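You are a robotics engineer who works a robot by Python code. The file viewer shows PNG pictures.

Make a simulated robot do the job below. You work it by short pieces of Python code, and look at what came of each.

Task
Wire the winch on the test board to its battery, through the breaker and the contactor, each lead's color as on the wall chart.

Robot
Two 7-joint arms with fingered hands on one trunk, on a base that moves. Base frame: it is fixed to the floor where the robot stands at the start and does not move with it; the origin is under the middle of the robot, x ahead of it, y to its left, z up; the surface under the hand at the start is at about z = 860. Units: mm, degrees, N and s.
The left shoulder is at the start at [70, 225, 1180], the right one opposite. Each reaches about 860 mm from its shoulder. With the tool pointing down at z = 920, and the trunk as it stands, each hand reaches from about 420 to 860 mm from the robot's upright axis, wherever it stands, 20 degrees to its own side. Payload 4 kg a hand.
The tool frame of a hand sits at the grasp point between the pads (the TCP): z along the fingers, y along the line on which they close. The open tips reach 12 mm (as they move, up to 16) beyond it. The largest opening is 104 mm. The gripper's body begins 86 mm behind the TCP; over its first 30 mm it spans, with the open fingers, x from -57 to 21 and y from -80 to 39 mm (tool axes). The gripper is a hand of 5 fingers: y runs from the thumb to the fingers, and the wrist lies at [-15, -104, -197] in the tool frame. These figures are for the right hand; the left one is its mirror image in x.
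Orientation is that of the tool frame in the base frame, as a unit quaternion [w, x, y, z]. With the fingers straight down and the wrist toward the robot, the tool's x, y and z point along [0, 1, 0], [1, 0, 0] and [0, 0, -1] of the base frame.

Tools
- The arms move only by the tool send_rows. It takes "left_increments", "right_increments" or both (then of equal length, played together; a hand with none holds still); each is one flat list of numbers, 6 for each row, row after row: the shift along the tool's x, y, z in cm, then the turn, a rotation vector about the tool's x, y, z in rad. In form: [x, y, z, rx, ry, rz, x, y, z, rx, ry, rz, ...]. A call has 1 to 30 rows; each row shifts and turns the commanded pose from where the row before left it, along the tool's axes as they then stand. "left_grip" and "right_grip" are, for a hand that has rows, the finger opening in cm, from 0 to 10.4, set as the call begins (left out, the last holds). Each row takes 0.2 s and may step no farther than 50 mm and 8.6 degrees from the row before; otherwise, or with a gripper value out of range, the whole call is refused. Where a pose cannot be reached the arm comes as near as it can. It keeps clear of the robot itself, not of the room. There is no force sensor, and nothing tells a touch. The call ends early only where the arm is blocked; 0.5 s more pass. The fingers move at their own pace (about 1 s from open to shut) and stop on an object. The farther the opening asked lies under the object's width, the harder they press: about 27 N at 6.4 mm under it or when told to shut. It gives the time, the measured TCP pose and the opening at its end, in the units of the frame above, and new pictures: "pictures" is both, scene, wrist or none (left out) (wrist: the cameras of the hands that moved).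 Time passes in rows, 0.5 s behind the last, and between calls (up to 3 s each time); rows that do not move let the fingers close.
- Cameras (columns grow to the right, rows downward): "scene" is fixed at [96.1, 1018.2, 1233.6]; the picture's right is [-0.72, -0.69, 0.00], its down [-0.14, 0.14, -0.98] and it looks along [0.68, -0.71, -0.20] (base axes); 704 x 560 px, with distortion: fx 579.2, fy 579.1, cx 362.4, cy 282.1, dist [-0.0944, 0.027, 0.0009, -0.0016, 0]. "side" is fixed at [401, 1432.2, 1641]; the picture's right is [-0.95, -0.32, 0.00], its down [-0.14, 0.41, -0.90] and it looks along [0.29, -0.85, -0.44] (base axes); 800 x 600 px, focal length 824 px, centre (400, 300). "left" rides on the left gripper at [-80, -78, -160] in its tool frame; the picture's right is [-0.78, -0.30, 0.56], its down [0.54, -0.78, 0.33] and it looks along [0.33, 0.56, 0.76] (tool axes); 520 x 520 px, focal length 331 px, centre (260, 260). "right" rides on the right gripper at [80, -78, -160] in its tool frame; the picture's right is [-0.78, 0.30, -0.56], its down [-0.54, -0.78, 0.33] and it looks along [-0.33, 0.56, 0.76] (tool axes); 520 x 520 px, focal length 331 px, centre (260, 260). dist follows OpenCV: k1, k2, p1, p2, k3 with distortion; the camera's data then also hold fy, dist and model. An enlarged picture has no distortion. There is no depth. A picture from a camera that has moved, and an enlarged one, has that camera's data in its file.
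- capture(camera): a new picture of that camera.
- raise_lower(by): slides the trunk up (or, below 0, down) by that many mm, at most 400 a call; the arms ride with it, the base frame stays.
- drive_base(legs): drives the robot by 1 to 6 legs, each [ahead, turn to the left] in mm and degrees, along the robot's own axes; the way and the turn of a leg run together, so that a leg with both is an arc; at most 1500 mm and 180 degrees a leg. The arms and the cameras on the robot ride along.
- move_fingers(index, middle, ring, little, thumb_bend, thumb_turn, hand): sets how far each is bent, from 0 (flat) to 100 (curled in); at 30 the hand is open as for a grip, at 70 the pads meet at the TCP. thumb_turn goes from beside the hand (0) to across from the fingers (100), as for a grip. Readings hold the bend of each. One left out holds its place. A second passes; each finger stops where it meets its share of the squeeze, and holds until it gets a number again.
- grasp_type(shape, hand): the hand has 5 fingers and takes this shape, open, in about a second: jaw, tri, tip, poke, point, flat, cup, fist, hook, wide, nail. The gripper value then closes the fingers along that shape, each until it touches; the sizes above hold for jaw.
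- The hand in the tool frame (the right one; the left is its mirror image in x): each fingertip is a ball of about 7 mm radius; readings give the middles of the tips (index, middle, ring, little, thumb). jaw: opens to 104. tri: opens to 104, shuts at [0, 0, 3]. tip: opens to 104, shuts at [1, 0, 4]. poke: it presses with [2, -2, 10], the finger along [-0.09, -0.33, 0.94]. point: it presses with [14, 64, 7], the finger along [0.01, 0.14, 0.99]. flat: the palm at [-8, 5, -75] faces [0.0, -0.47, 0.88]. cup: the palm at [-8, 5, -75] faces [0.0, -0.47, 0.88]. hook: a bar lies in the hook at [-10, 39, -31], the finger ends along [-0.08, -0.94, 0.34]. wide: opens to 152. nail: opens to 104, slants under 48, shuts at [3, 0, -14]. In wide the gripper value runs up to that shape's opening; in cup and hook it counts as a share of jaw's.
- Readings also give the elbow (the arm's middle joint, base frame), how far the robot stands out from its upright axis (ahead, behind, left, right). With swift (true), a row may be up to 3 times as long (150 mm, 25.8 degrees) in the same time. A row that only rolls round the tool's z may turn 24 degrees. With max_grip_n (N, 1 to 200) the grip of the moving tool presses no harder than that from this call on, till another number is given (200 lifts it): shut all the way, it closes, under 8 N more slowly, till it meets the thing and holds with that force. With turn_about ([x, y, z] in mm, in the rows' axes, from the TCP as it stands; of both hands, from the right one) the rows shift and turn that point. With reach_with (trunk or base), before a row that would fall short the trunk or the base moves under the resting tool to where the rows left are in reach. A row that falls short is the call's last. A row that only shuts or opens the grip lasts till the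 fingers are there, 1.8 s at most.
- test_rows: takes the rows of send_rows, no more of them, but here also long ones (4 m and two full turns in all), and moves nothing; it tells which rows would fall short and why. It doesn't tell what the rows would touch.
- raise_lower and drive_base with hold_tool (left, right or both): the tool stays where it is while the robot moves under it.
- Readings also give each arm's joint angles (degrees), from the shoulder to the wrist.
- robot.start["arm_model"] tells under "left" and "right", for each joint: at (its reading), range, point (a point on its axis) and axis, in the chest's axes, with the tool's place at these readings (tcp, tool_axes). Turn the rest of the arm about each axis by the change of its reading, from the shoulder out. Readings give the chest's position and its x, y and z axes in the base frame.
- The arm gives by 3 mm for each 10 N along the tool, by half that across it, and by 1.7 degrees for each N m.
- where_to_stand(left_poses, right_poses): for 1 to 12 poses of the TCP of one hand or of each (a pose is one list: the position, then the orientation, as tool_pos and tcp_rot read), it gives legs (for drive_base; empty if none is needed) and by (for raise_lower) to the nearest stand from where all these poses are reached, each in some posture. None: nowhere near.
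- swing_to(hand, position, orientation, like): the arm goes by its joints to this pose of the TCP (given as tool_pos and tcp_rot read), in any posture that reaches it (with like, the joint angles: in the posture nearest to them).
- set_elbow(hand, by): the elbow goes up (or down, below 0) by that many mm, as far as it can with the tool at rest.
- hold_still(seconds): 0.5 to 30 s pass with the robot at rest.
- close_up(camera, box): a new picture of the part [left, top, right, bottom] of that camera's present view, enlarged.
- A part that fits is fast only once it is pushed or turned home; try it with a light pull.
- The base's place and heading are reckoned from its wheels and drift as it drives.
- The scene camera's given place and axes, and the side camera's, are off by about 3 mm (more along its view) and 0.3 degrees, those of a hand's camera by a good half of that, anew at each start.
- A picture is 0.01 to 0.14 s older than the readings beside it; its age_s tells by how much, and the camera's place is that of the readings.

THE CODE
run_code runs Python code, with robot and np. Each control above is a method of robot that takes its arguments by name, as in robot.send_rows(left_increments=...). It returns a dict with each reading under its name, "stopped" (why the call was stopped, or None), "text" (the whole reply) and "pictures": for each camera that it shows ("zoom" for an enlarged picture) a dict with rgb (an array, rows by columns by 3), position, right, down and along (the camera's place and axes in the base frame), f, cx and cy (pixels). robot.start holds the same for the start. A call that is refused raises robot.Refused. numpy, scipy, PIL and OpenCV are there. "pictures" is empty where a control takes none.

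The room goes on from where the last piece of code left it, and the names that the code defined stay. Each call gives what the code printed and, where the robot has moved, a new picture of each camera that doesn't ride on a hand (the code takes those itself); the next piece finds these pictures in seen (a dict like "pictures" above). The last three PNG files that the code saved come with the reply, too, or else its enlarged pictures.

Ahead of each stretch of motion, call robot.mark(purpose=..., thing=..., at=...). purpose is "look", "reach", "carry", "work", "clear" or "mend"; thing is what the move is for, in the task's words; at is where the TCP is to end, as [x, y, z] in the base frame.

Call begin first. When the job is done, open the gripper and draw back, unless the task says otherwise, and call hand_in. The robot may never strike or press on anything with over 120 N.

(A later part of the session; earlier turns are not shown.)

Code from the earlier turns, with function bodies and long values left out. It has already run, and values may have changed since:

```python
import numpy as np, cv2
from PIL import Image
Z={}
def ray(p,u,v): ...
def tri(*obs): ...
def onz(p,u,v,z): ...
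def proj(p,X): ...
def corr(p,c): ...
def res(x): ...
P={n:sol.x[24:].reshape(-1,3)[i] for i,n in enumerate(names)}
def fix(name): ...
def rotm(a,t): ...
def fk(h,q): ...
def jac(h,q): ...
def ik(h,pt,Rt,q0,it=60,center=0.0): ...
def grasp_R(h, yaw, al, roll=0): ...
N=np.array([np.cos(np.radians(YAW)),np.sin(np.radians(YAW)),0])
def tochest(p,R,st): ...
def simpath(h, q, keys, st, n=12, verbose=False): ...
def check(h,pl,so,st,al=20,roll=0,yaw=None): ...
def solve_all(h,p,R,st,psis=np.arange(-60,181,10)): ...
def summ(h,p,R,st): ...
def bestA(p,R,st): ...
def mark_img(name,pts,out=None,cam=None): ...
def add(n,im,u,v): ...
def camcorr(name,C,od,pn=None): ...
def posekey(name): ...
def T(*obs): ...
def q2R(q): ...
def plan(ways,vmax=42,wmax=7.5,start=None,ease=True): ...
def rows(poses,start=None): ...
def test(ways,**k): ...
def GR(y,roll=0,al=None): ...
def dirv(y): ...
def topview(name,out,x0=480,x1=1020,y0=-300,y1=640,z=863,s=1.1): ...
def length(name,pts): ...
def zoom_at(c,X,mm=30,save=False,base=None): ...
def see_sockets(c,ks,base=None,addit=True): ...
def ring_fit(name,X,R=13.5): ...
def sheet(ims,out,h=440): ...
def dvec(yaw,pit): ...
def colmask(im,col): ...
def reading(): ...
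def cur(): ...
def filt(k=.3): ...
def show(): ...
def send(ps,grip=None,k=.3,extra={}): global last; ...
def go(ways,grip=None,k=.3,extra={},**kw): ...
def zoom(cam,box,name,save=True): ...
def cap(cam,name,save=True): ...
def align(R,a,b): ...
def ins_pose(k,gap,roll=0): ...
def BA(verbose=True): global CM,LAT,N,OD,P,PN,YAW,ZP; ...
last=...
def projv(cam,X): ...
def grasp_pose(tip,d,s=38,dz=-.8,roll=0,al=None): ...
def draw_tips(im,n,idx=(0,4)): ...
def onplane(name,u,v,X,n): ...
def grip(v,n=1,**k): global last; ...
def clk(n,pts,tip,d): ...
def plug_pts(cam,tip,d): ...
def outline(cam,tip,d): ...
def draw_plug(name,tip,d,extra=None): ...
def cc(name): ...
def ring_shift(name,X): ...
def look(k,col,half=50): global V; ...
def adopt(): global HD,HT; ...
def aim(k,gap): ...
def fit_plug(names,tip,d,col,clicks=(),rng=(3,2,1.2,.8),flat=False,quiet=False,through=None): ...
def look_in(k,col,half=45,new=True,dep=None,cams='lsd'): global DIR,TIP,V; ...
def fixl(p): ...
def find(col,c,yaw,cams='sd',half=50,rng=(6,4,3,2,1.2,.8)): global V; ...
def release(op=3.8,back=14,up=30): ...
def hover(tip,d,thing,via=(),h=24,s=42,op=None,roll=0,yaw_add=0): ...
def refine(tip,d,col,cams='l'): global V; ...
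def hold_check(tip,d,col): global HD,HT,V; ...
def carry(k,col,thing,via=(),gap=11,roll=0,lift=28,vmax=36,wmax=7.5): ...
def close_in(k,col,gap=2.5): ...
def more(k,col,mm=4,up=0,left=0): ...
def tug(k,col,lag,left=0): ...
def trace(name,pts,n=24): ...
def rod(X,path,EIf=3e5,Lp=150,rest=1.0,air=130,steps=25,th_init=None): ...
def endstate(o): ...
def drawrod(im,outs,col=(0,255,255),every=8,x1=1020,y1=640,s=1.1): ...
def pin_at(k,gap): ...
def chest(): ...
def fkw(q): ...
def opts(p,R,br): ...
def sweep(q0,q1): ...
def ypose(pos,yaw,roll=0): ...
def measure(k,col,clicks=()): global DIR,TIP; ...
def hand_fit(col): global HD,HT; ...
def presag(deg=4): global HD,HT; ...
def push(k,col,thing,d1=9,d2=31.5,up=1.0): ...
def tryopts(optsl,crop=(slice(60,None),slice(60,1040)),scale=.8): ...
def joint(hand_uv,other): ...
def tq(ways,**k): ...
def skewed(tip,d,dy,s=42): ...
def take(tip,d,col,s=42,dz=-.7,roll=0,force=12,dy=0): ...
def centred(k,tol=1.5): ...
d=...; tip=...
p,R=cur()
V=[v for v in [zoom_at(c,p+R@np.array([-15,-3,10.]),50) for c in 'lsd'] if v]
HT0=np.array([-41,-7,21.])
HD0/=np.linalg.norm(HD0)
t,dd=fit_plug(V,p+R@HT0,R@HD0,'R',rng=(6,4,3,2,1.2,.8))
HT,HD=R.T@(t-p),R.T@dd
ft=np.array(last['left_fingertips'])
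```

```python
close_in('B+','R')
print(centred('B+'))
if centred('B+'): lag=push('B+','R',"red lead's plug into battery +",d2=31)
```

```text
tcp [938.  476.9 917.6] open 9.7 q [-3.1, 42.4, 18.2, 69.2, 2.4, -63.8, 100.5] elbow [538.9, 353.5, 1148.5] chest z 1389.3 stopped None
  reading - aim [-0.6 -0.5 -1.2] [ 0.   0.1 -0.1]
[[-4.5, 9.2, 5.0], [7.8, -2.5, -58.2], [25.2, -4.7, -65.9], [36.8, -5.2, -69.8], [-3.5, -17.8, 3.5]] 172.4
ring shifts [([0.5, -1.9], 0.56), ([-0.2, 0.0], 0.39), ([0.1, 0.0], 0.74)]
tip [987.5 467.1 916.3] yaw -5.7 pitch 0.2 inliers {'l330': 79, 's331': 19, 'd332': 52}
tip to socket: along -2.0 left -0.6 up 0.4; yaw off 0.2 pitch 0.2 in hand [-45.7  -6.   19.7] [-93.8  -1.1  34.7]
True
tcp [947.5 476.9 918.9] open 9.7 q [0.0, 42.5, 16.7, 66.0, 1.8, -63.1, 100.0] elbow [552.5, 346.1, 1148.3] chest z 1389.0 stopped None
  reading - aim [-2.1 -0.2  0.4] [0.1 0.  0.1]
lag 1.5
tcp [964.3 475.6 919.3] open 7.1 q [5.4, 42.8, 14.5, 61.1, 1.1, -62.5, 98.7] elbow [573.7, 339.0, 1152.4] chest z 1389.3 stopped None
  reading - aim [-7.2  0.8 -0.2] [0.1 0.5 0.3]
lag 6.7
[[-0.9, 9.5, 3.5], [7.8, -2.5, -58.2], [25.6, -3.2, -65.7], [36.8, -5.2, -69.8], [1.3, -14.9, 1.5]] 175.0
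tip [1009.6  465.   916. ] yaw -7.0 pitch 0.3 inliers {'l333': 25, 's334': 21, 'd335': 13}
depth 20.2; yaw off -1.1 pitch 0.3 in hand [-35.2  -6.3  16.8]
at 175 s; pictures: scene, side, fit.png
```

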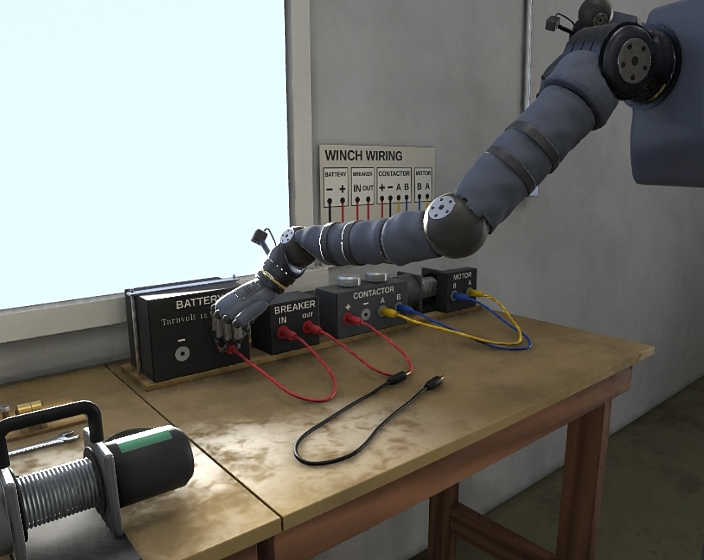

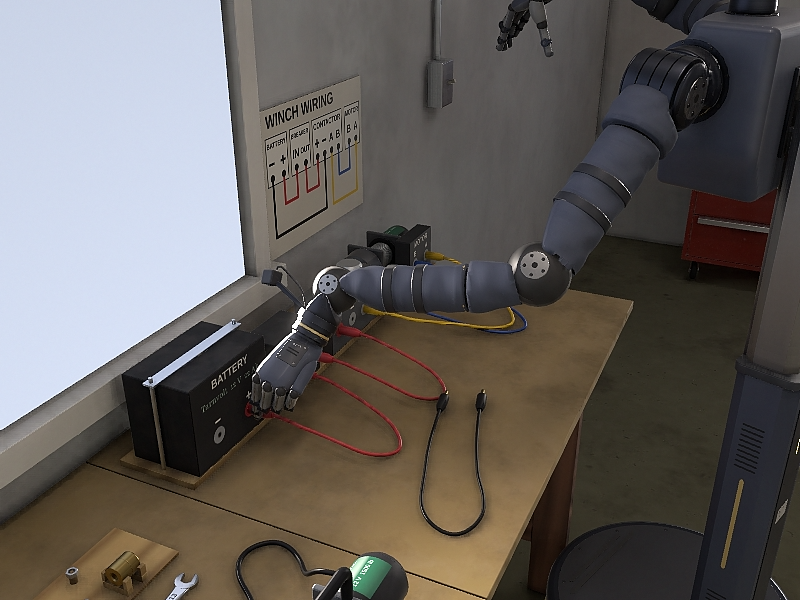

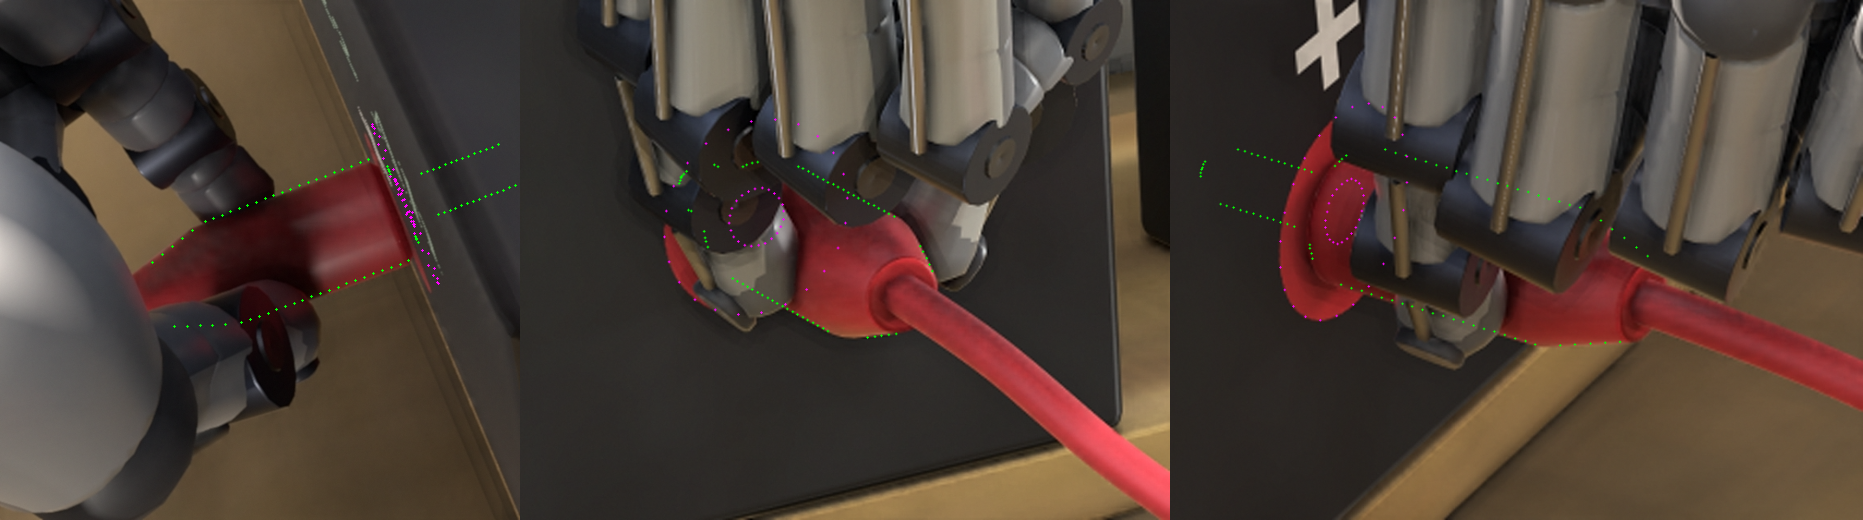

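```python
tug('B+','R',lag+.5)
zoom('side',[200,230,660,575],'d11',save=True);base=topview('d11','top',x0=440)
```

```text
tcp [961.  474.7 920.9] open 7.7 q [2.9, 42.6, 15.8, 63.4, 1.3, -62.3, 99.2] elbow [565.7, 336.2, 1154.0] chest z 1389.9 stopped None
  reading - aim [ 0.1 -1.2  1.4] [ 0.3 -0.1 -0.1]
[[-0.9, 9.5, 3.5], [8.3, -1.9, -59.2], [25.6, -3.2, -65.7], [36.8, -5.2, -69.8], [-1.2, -16.6, 3.3]] 175.9
tip [1007.3  465.4  915.5] yaw -7.0 pitch -1.4 inliers {'l336': 29, 's337': 18, 'd338': 12}
depth 17.9; yaw off -1.1 pitch -1.4 in hand [-42.9  -6.2  20.2]
at 176 s; pictures: scene, side, fit.png, d11.png, top.png
```

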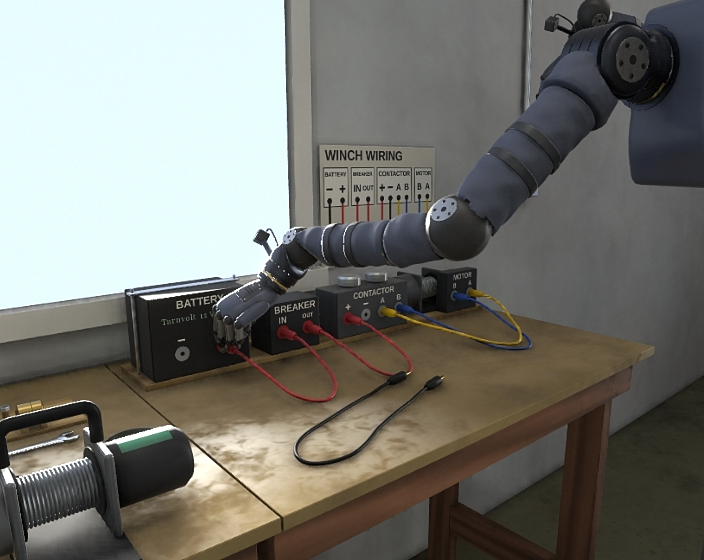

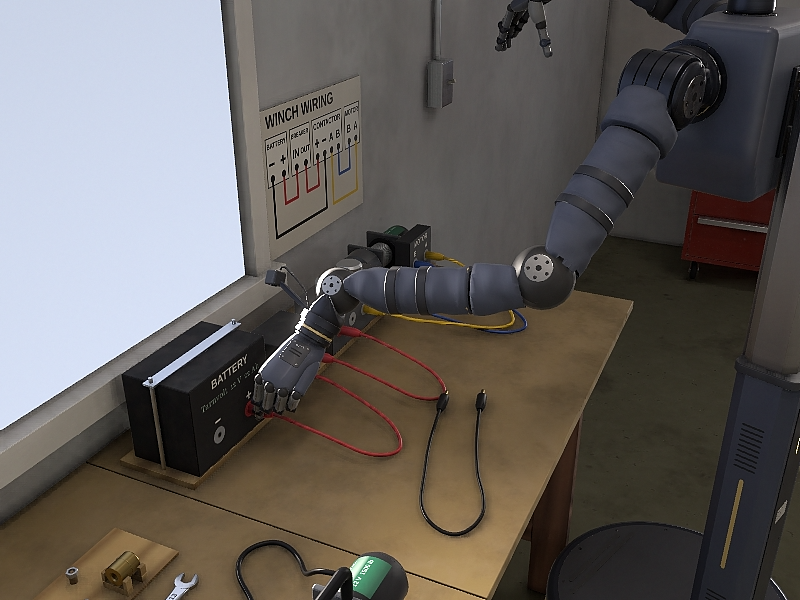

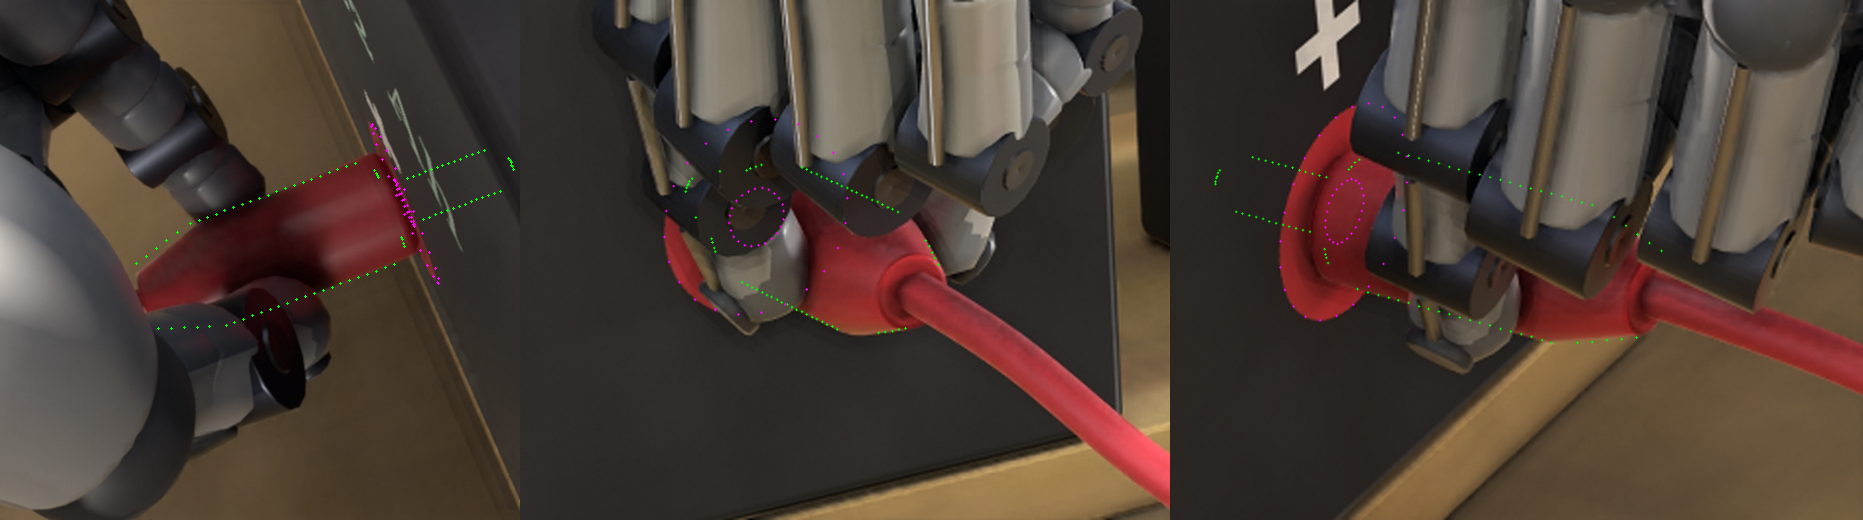

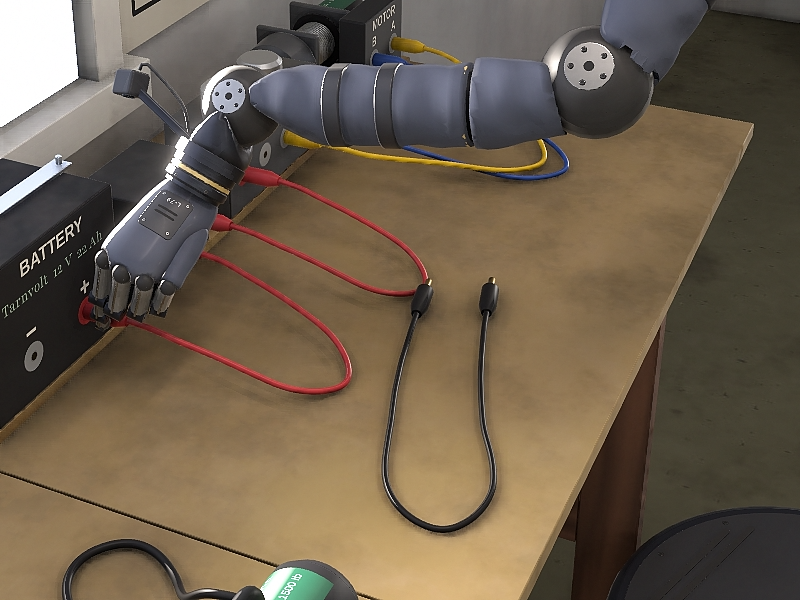

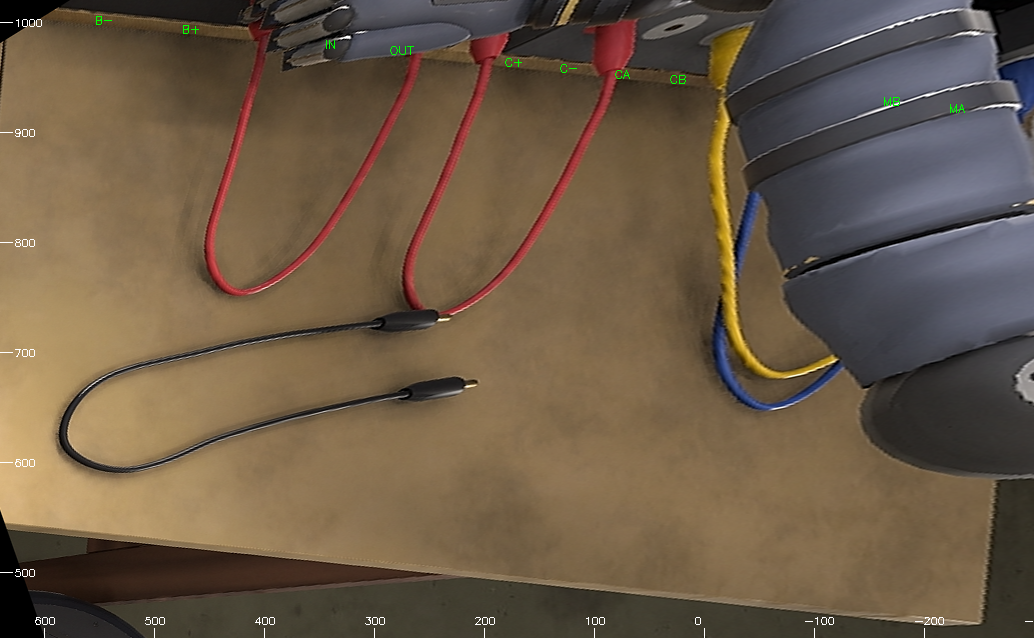

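```python
pts=[(415,315),(405,350),(395,385),(388,420),(385,455),(388,490),(405,513),(425,526),(447,529),(470,520),(488,500),(494,475),(488,445),(482,415),(481,380),(483,345),(487,315)]
XK=trace('d11',pts);print(XK[[0,1,-2,-1]],np.linalg.norm(np.diff(XK,axis=0),axis=1).sum())
tb,dbk=find('K',(666,240),-81);Image.open('fit.png').save('fitb.png')
ta,dak=find('K',(728,265),-85)
for t_,d_ in ((ta,dak),(tb,dbk)):
    pg,Rg=grasp_pose(t_,d_,s=42);print(pg);opts(pg,Rg,-1)
tryopts([(XK,[((790,330),35),(pin_at('B-',30),78),(pin_at('B-',-20),78)]),(XK[::-1],[((760,170),30),(pin_at('C-',30),74),(pin_at('C-',-20),74)])],crop=(slice(0,None),slice(0,900)))
```

```text
[[723.8 309.1]
 [720.3 335.1]
 [653.6 312.1]
 [657.9 286.2]] 628.7705588957906
tip [669.3 220.2 869.8] yaw -80.7 pitch -0.0 inliers {'s339': 21, 'd340': 40}
tip [728.4 243.3 869.7] yaw -84.8 pitch 0.0 inliers {'s341': 23, 'd342': 39}
[724.4 286.8 872.6]
  psi -20 m 15 [ -4  -7  75  99  44 -80 -40] [ 415.  134. 1060.]
  psi 0 m 21 [-18  -2  60  99  54 -68 -30] [ 362.  192. 1072.]
  psi 20 m 30 [-30   7  47  99  62 -55 -21] [ 328.  259. 1100.]
  psi 40 m 26 [-40  18  36  99  69 -41 -12] [ 320.  327. 1140.]
  psi 60 m 18 [-48  31  26  99  74 -26  -3] [ 337.  388. 1189.]
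  psi 80 m 11 [-55  44  16  99  73 -11  11] [ 377.  434. 1239.]
  psi 100 m 6 [-59  59   7  99 -61  -5 158] [ 436.  461. 1286.]
  psi 140 m 6 [   0   86  -79   99  -71  -35 -165] [ 580.  443. 1346.]
[662.3 263.4 872.6]
  psi -20 m 4 [ -8 -18  79 108  47 -79 -42] [ 369.   87. 1073.]
  psi 0 m 9 [-23 -13  63 108  55 -66 -32] [ 307.  145. 1087.]
  psi 20 m 18 [-36  -4  48 108  61 -52 -21] [ 269.  216. 1116.]
  psi 40 m 19 [-47   8  36 108  64 -37 -11] [ 258.  291. 1155.]
  psi 60 m 10 [-55  21  26 108  62 -22   5] [ 275.  362. 1200.]
  psi 80 m 4 [-61  36  16 108  31  -9  48] [ 320.  419. 1246.]
  psi 100 m 0 [-66  51   7 108 -52 -13 143] [ 385.  456. 1287.]
  psi 120 m 0 [-66  67  -6 108 -64 -28 168] [ 464.  469. 1317.]
(array([658., 287.]), -81) edge 147 | (array([658., 287.]), -83) edge 147 | 
(array([863., 300.]), -48) edge 211 | (array([886., 242.]), -40) edge 211 |
at 176 s; pictures: fitb.png, fit.png, top.png
```

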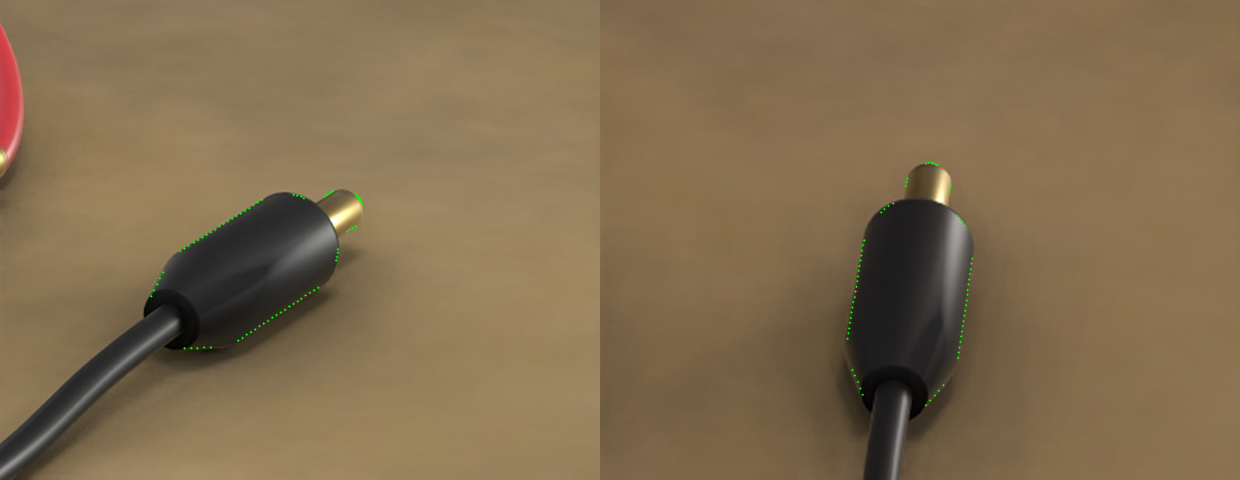

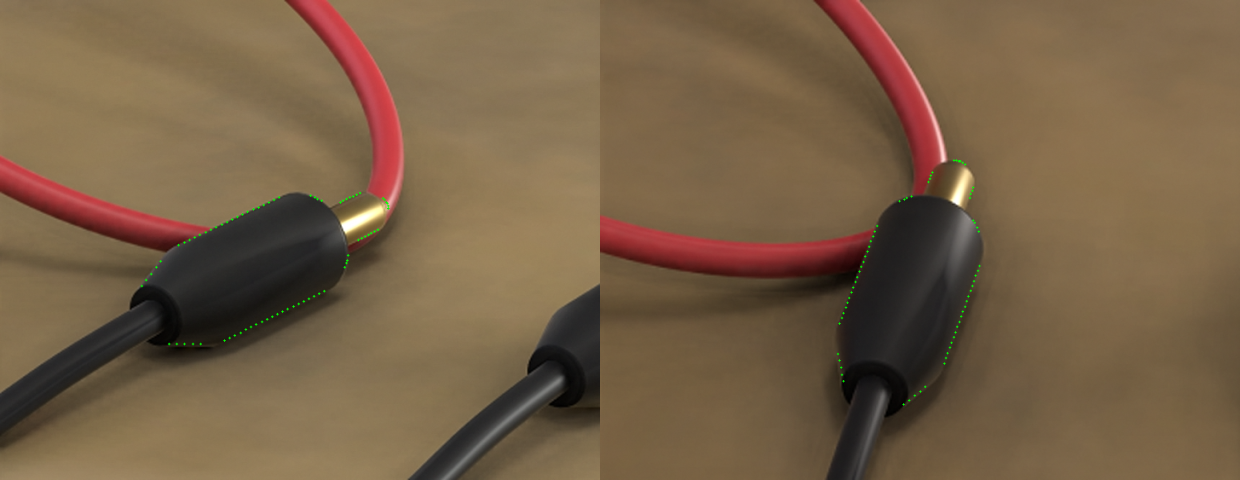

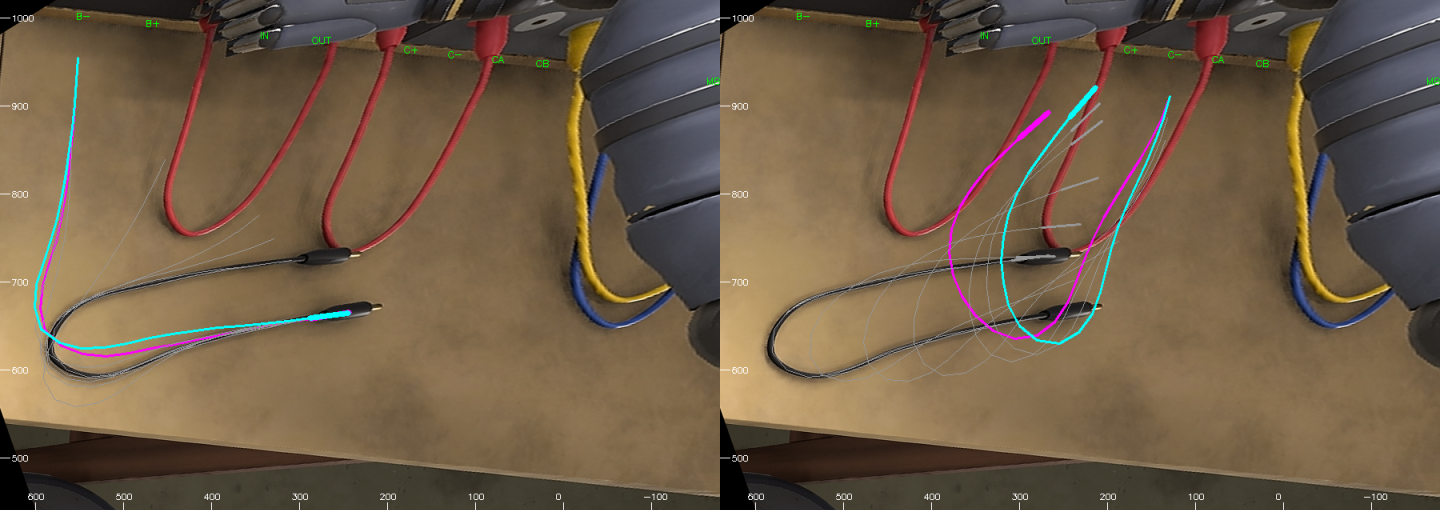

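```python
ns=[zoom_at(c,np.array([765,265,872.]),65) for c in 'sd']
from scipy import ndimage as ndi
def redpts(n):
    im=cv2.GaussianBlur(Z[n]['rgb'].astype('f4'),(0,0),1.5);m=colmask(im,'R')>.5
    dt=ndi.distance_transform_edt(m);return m,dt
ms=[redpts(n) for n in ns];cams=[cc(n) for n in ns]
g=np.stack(np.meshgrid(np.arange(720,830,1.),np.arange(200,320,1.),np.arange(862,905,1.),indexing='ij'),-1).reshape(-1,3)
sc=np.full(len(g),1e9)
for cam,(m,dt) in zip(cams,ms):
    uv=projv(cam,g);k=((g-cam['position'])@cam['along'])/cam['f']
    v=ndi.map_coordinates(dt,[uv[:,1]-.5,uv[:,0]-.5],order=1,cval=0)*k;sc=np.minimum(sc,v)
print(sc.max())
G=g[sc>2.0];S_=sc[sc>2.0]
for x in range(725,830,5):
    for side_,sel in (('left',G[:,1]>250),('right',G[:,1]<=250)):
        w=(abs(G[:,0]-x)<1)&sel
        if w.any():print(x,side_,np.round(G[w].mean(0),1),np.round(G[w].std(0),1))
sheet([Z[n]['rgb'] for n in ns],'fit',600)
```

```text
2.660394117880627
745 left [745.  279.  870.5] [0.  1.  0.5]
745 right [745. 221. 870.] [0. 0. 0.]
750 left [750.  279.1 869.8] [0.  3.3 1.7]
750 right [750.  215.5 871.5] [0.  0.5 0.5]
755 left [755.  281.1 870.5] [0.  4.3 2.4]
755 right [755.  211.5 873.8] [0.  1.  1.1]
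760 left [760.  286.9 873.9] [0.  9.  5.8]
760 right [760.  208.3 875.9] [0.  1.5 1.8]
765 left [765.  294.8 879.3] [ 0.  12.9  8.7]
765 right [765.  205.7 877.9] [0.  2.4 2.4]
770 left [770.  299.1 882.9] [ 0.  12.1  8.6]
770 right [770.  203.9 880.2] [0.  2.7 2.5]
775 left [775.  298.3 883.3] [ 0.  10.9  8. ]
775 right [775.  204.2 883.7] [0.  2.7 2.4]
780 left [780.  295.6 882.5] [ 0.  10.5  7.9]
780 right [780.  209.4 891.1] [0.  7.1 6.1]
785 left [785.  292.3 881.4] [ 0.  11.2  8.6]
785 right [785.  204.1 889.4] [0.  3.  2.6]
790 left [790.  289.8 881. ] [ 0.  11.8  9.2]
795 left [795.  286.5 880. ] [ 0.  13.1 10.3]
800 left [800.  283.8 879.6] [ 0.  13.8 11. ]
805 left [805.  282.6 880.3] [ 0.  14.6 11.6]
810 left [810.  282.6 882. ] [ 0.  14.4 11.6]
815 left [815.  281.6 883. ] [ 0.  14.4 11.6]
820 left [820.  281.2 884.4] [ 0.  13.2 10.7]
825 left [825.  274.7 880.9] [ 0.  10.7  8.6]
at 176 s; pictures: fit.png
```

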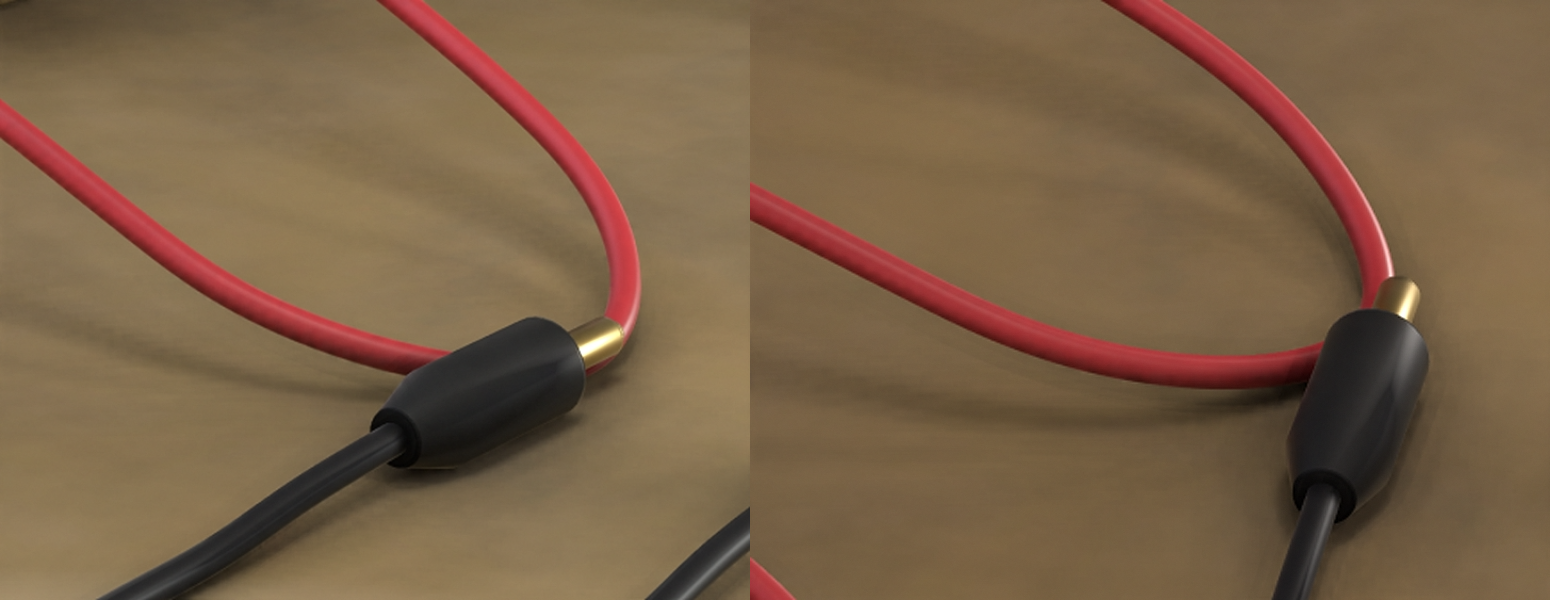

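```python
release(op=3.4)
look_in('B+','R',dep=20,cams='sd');Image.open('fit.png').save('fitb.png')
dep=(TIP-P['B+'])@N
tip,d=ta,dak
if dep>18.7:
    if hover(tip,d,"black lead's plug (for battery -)",via=[ypose((870,410,972),-28)],s=43.5,op=2.9):
        tip,d=refine(tip,d,'K')
```

```text
tcp [945.9 477.1 950.6] open 35.7 q [-2.9, 44.7, 18.8, 72.1, 4.7, -67.7, 99.3] elbow [547.0, 357.0, 1157.3] chest z 1390.1 stopped None
  reading - aim [-1.  -0.2  1.1] [ 0.3 -0.1  0. ]
tip [1009.5  465.8  916.3] yaw -4.9 pitch 1.1 inliers {'s345': 32, 'd346': 32}
depth 20.0; yaw off 1.0 pitch 1.1 in hand [-48.   -5.9  53.6]
tcp [723.1 287.9 895.4] open 28.7 q [-62.7, 52.7, 16.7, 103.4, 42.0, -5.1, 50.6] elbow [401.3, 457.7, 1283.9] chest z 1390.6 stopped None
  reading - aim [-1.2 -0.4 -1.2] [-0.   0.1 -0.1]
tip [731.5 244.6 869.8] yaw -84.8 pitch 0.0 inliers {'l347': 65}
moved by [3.1 1.2 0.1]
at 181 s; pictures: scene, side, fitb.png, fit.png
```

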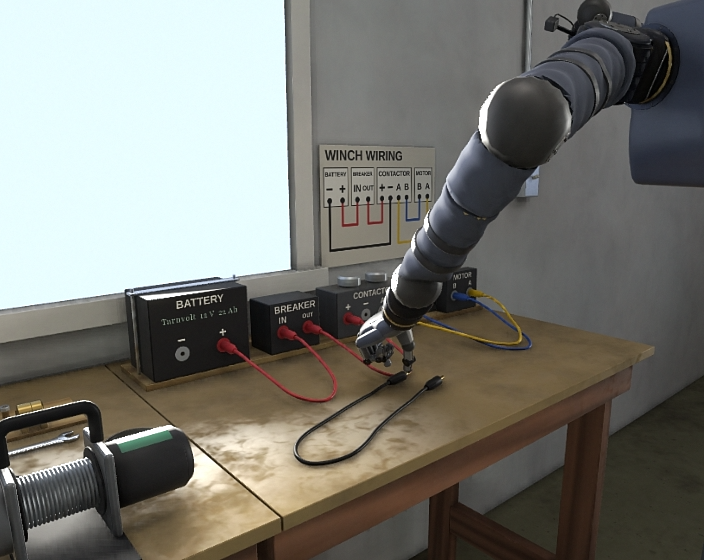

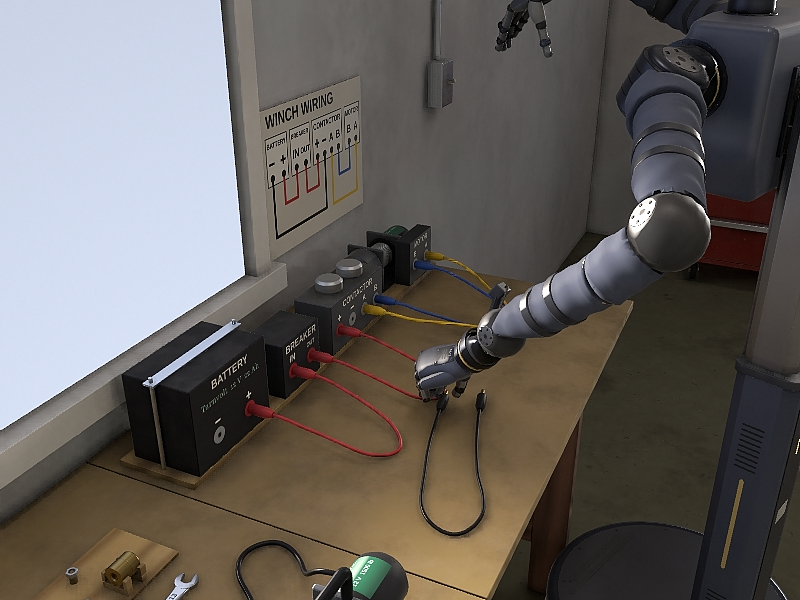

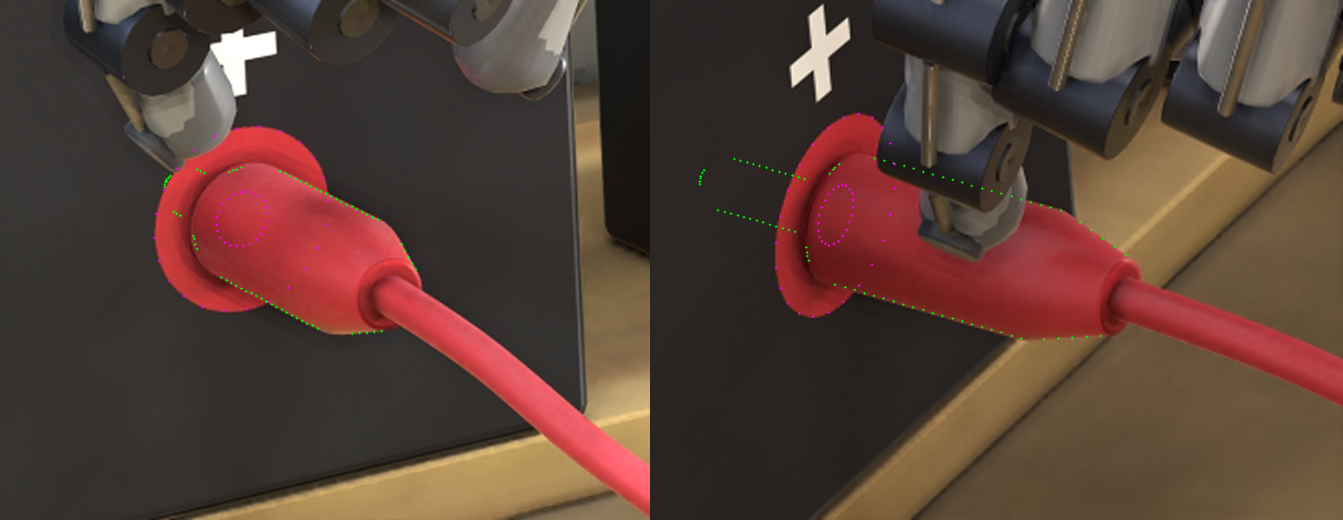

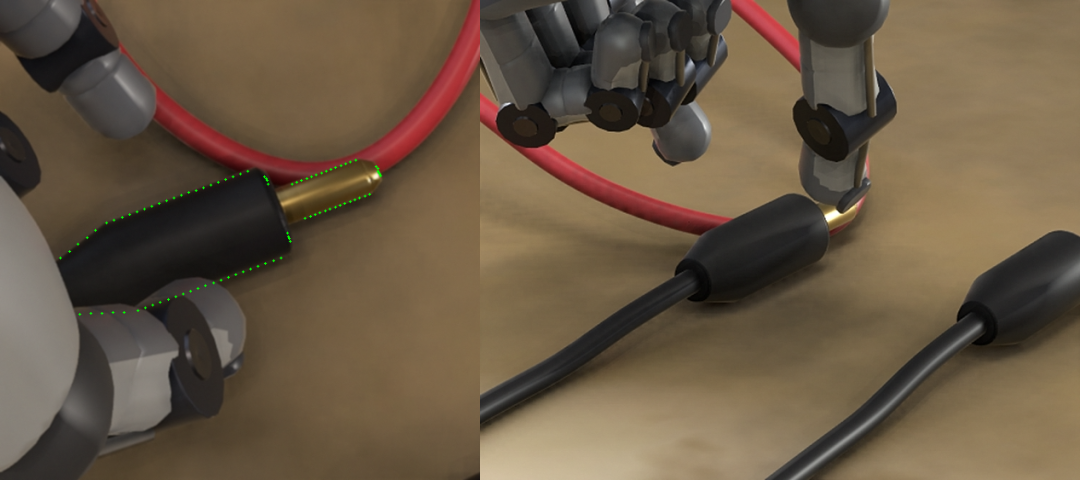

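```python
ns2=[zoom_at('l',np.array([745,275,870.]),45)]+ns
ms2=[redpts(ns2[0])]+ms;cams2=[cc(ns2[0])]+cams
g=np.stack(np.meshgrid(np.arange(720,800,.8),np.arange(200,320,.8),np.arange(862,895,.8),indexing='ij'),-1).reshape(-1,3)
sc=np.full(len(g),1e9)
for i,(cam,(m,dt)) in enumerate(zip(cams2,ms2)):
    if i==1:continue
    gg=g+([2.5,1,0] if i==0 else [0,0,0]);uv=projv(cam,gg);k=((gg-cam['position'])@cam['along'])/cam['f']
    v=ndi.map_coordinates(dt,[uv[:,1]-.5,uv[:,0]-.5],order=1,cval=0)*k;sc=np.minimum(sc,v)
G=g[sc>1.8]
for x in range(735,790,4):
    for side_,sel in (('left',G[:,1]>250),):
        w=(abs(G[:,0]-x)<1)&sel
        if w.any():print(x,side_,np.round(G[w].mean(0),1),np.round(G[w].std(0),1))
print(last['left_fingertips'])
pg,Rg=grasp_pose(ta,dak,s=43.5,dz=-.7)
for i in (0,4):print(pg+Rg@np.array(last['left_fingertips'][i]))
im=Z[ns2[0]]['rgb'].copy()
pg,Rg=grasp_pose(tip,d,s=43.5,dz=-.7)
for i in (0,4):
    X=pg+Rg@np.array(last['left_fingertips'][i]);u=proj(cams2[0],X);k=((X-cams2[0]['position'])@cams2[0]['along'])/cams2[0]['f']
    cv2.circle(im,(int(u[0]),int(u[1])),int(7/k),(255,255,0),2)
Image.fromarray(im).save('fit.png')
```

```text
739 left [740.  267.8 866.6] [0.  0.6 0.6]
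743 left [743.2 269.9 866.2] [0.7 1.3 1. ]
747 left [747.2 274.  867.5] [0.7 1.1 0.9]
751 left [751.2 277.3 868.5] [0.6 1.  0.9]
755 left [754.4 278.9 868.7] [0.  0.4 0.4]
787 left [787.4 290.7 880.6] [0.6 0.4 0.7]
[[0.2, 20.7, 4.3], [9.1, -4.4, -47.4], [24.7, -7.2, -55.1], [36.4, -7.6, -61.8], [0.2, -22.4, 2.5]]
[745.1 288.6 868.7]
[702.1 285.4 870.4]
at 181 s; pictures: fit.png
```

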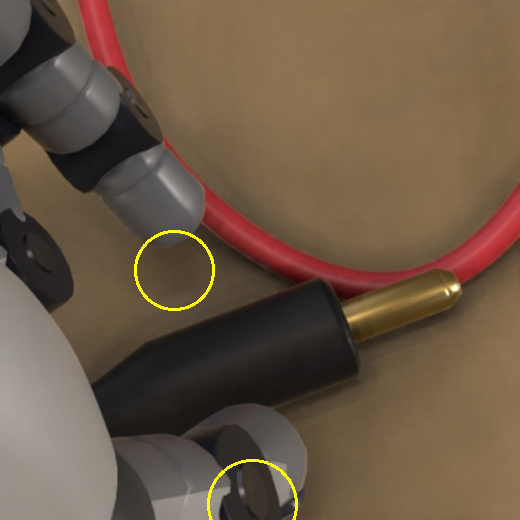

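```python
take(tip+[-1.0,-.4,0],d,'K',s=43)
```

```text
tcp [726.6 286.9 873.6] open 28.7 q [-57.4, 52.8, 11.1, 98.8, 41.7, -3.3, 50.0] elbow [410.0, 450.0, 1269.7] chest z 1390.6 stopped None
  reading - aim [ 0.2 -1.8  0.9] [-0.   0.2 -0. ]
tcp [726.3 288.  874.5] open 12.6 q [-57.6, 52.8, 11.4, 99.0, 41.8, -3.4, 50.0] elbow [410.2, 451.5, 1269.5] chest z 1390.6 stopped None
  reading - aim [-0.1 -0.3  0.2] [-0.   0.1 -0. ]
[[-1.5, 11.9, 4.1], [7.9, -2.8, -57.1], [25.3, -6.0, -63.7], [36.5, -7.1, -68.9], [0.0, -14.5, 1.3]] [66.0, 99.0, 100.0, 100.0, 65.0, 100.0] 184.4
tip [730.5 243.9 869.8] yaw -85.4 pitch 0.0 inliers {'l350': 62}
in hand [-38.5   0.   23. ] [-90.6  -1.1  42.3]
tip [730.7 244.  869.5] yaw -84.0 pitch -2.1 inliers {'l350': 59, 's351': 38, 'd352': 15}
in hand [-38.3   0.2  23.2] [-89.    1.3  45.5]
at 184 s; pictures: scene, side, fit.png
```

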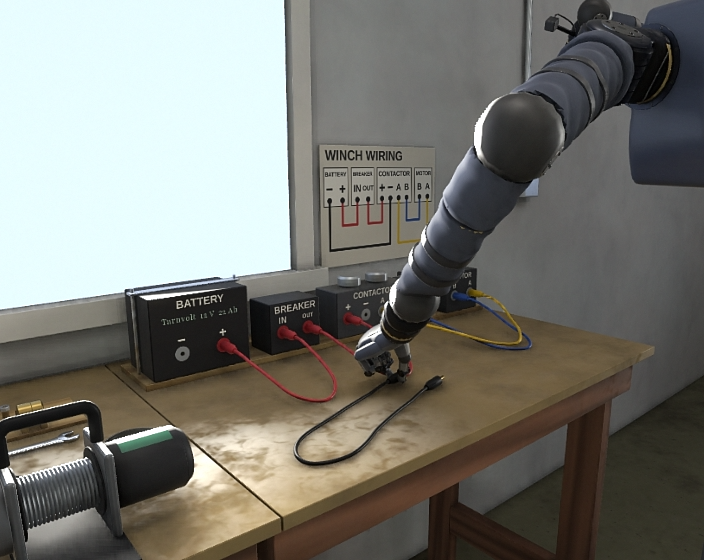

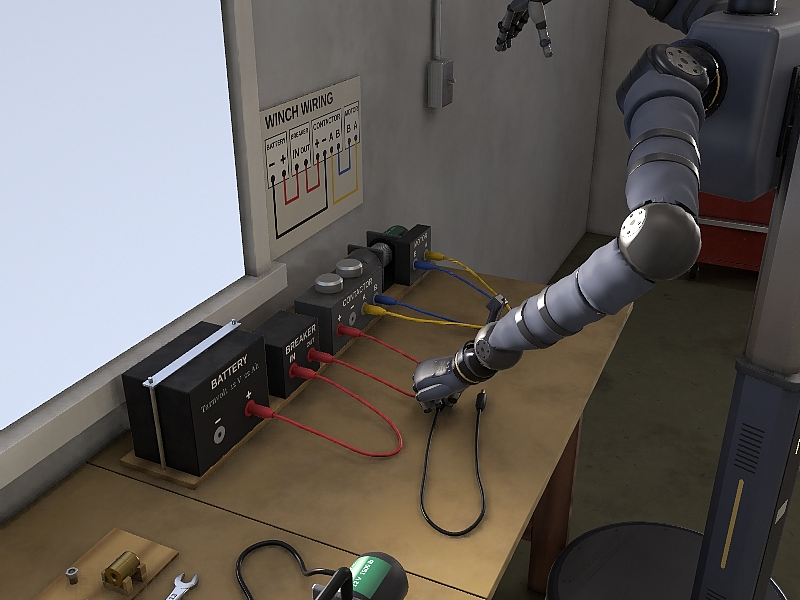

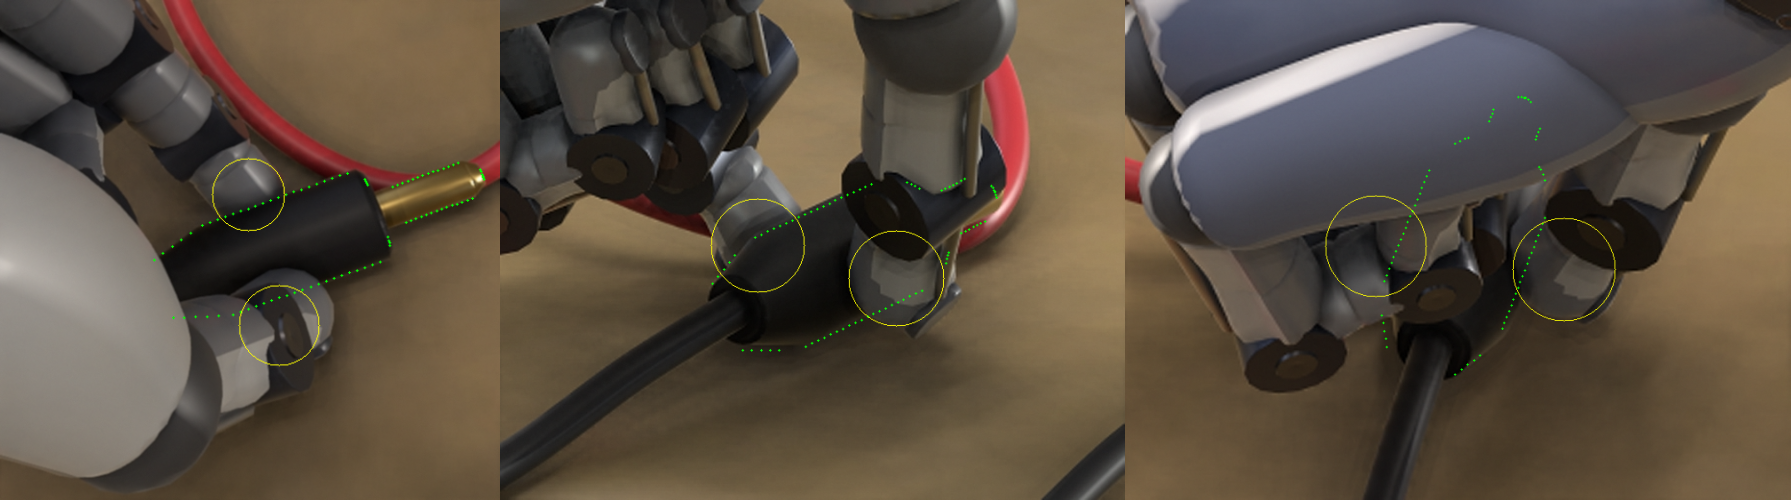

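```python
presag(4.5)
via=[ypose((770,315,932),-58),ypose((845,440,955),-28),ypose((892,545,940),-9)]
p,R=cur();pt,Rt=ins_pose('B-',11,0)
W=[(p+[0,0,28],R)]+via+[(pt-18*N+[0,0,3],Rt),(pt,Rt),(pt+42*N,Rt)]
ps=plan(W,vmax=32);r=robot.test_rows(left_increments=rows(ps));print(len(ps),r['text'][:600])
opts(pt+42*N,Rt,-1)
tryopts([(XK,[((770,315),27),((845,440),57),((892,545),76),(pin_at('B-',-20),79)]),(XK,[((790,315),27),((860,440),57),((892,545),76),(pin_at('B-',-20),79)])],crop=(slice(0,None),slice(0,900)))
```

```text
19 every row is in reach
left fingertips at the last pose, as now bent (base frame): [[989.0, 560.0, 917.0], [956.0, 548.0, 970.0], [937.0, 548.0, 970.0], [925.0, 550.0, 970.0], [985.0, 535.0, 918.0]]
  psi -20 m 38 [ 26  34  55  40 -24 -43  64] [ 638.  275. 1157.]
  psi 0 m 38 [ 20  39  40  40 -12 -45  74] [ 621.  302. 1160.]
  psi 20 m 38 [ 15  44  24  40   0 -46  83] [ 610.  329. 1172.]
  psi 40 m 38 [ 12  51   7  40  12 -45  93] [ 606.  354. 1192.]
  psi 60 m 38 [ 13  57 -12  40  23 -43 103] [ 610.  373. 1217.]
  psi 80 m 38 [ 18  63 -35  40  35 -40 112] [ 621.  384. 1245.]
  psi 100 m 38 [ 31  68 -66  40  47 -35 121] [ 637.  385. 1272.]
  psi 120 m 38 [  49   68 -101   40   59  -29  129] [ 658.  377. 1295.]
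  psi 140 m 13 [  64   65 -134   40   71  -23  136] [ 680.  361. 1311.]
(array([658., 289.]), -82) edge 147 | (array([659., 289.]), -82) edge 147 | 
(array([658., 288.]), -82) edge 147 | (array([659., 288.]), -82) edge 148 |
at 184 s; pictures: scene, side, top.png
```

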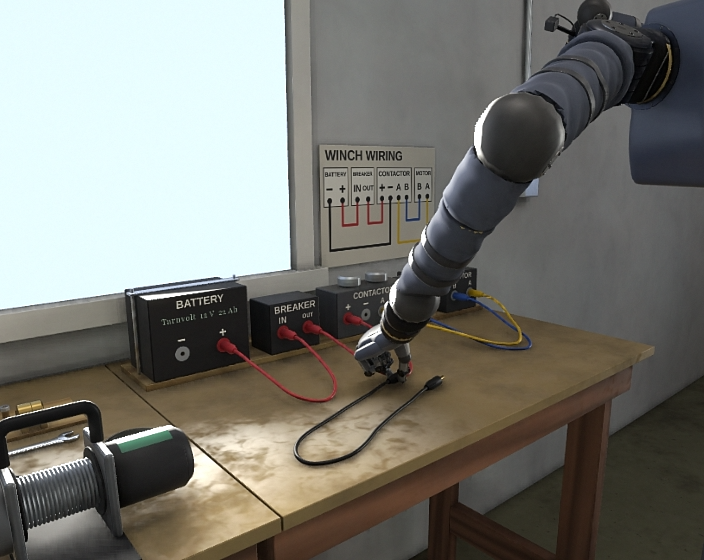

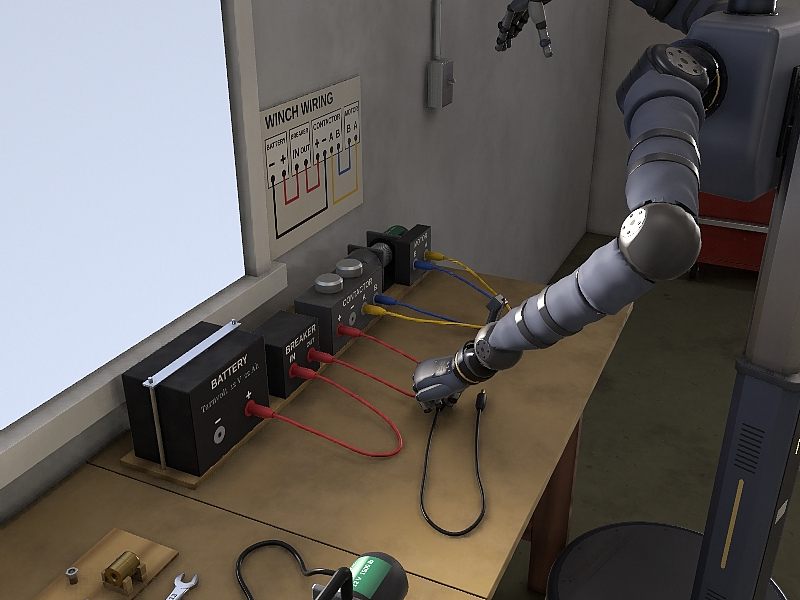

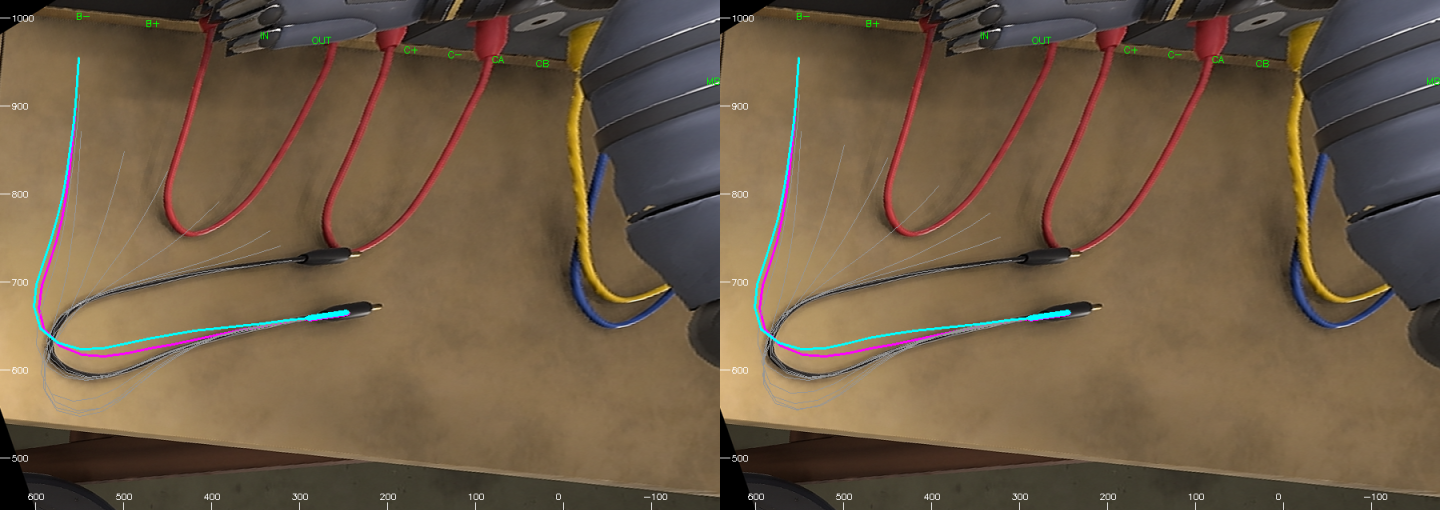

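```python
via=[ypose((805,320,938),-55),ypose((878,435,958),-26),ypose((900,545,940),-9)]
carry('B-','K',"black lead's plug to battery -",via=via,roll=0,lift=30,vmax=32)
```

```text
17 rows
tcp [942.3 553.2 922. ] open 12.6 q [2.1, 41.3, 32.5, 55.3, 2.5, -50.9, 82.6] elbow [555.5, 337.9, 1148.8] chest z 1390.2 stopped None
  reading - aim [-0.4 -0.   2.8] [-0.2 -0.1 -0.1]
[[-1.5, 11.9, 4.1], [8.2, -2.7, -58.6], [25.7, -5.3, -65.2], [37.0, -5.2, -70.3], [0.0, -14.5, 1.3]] 188.3
ring shifts [([0.2, 1.4], 0.62), ([-0.2, 0.2], 0.34), ([-0.1, 0.0], 0.8)]
tip [985.4 546.1 917.8] yaw -6.4 pitch -0.6 inliers {'l353': 60, 's354': 12, 'd355': 34}
tip to socket: along -12.2 left -2.3 up 1.9; yaw off -0.5 pitch -0.6 in hand [-39.1  -2.1  18.8] [-91.9   0.5  39.5]
at 189 s; pictures: scene, side, fit.png
```

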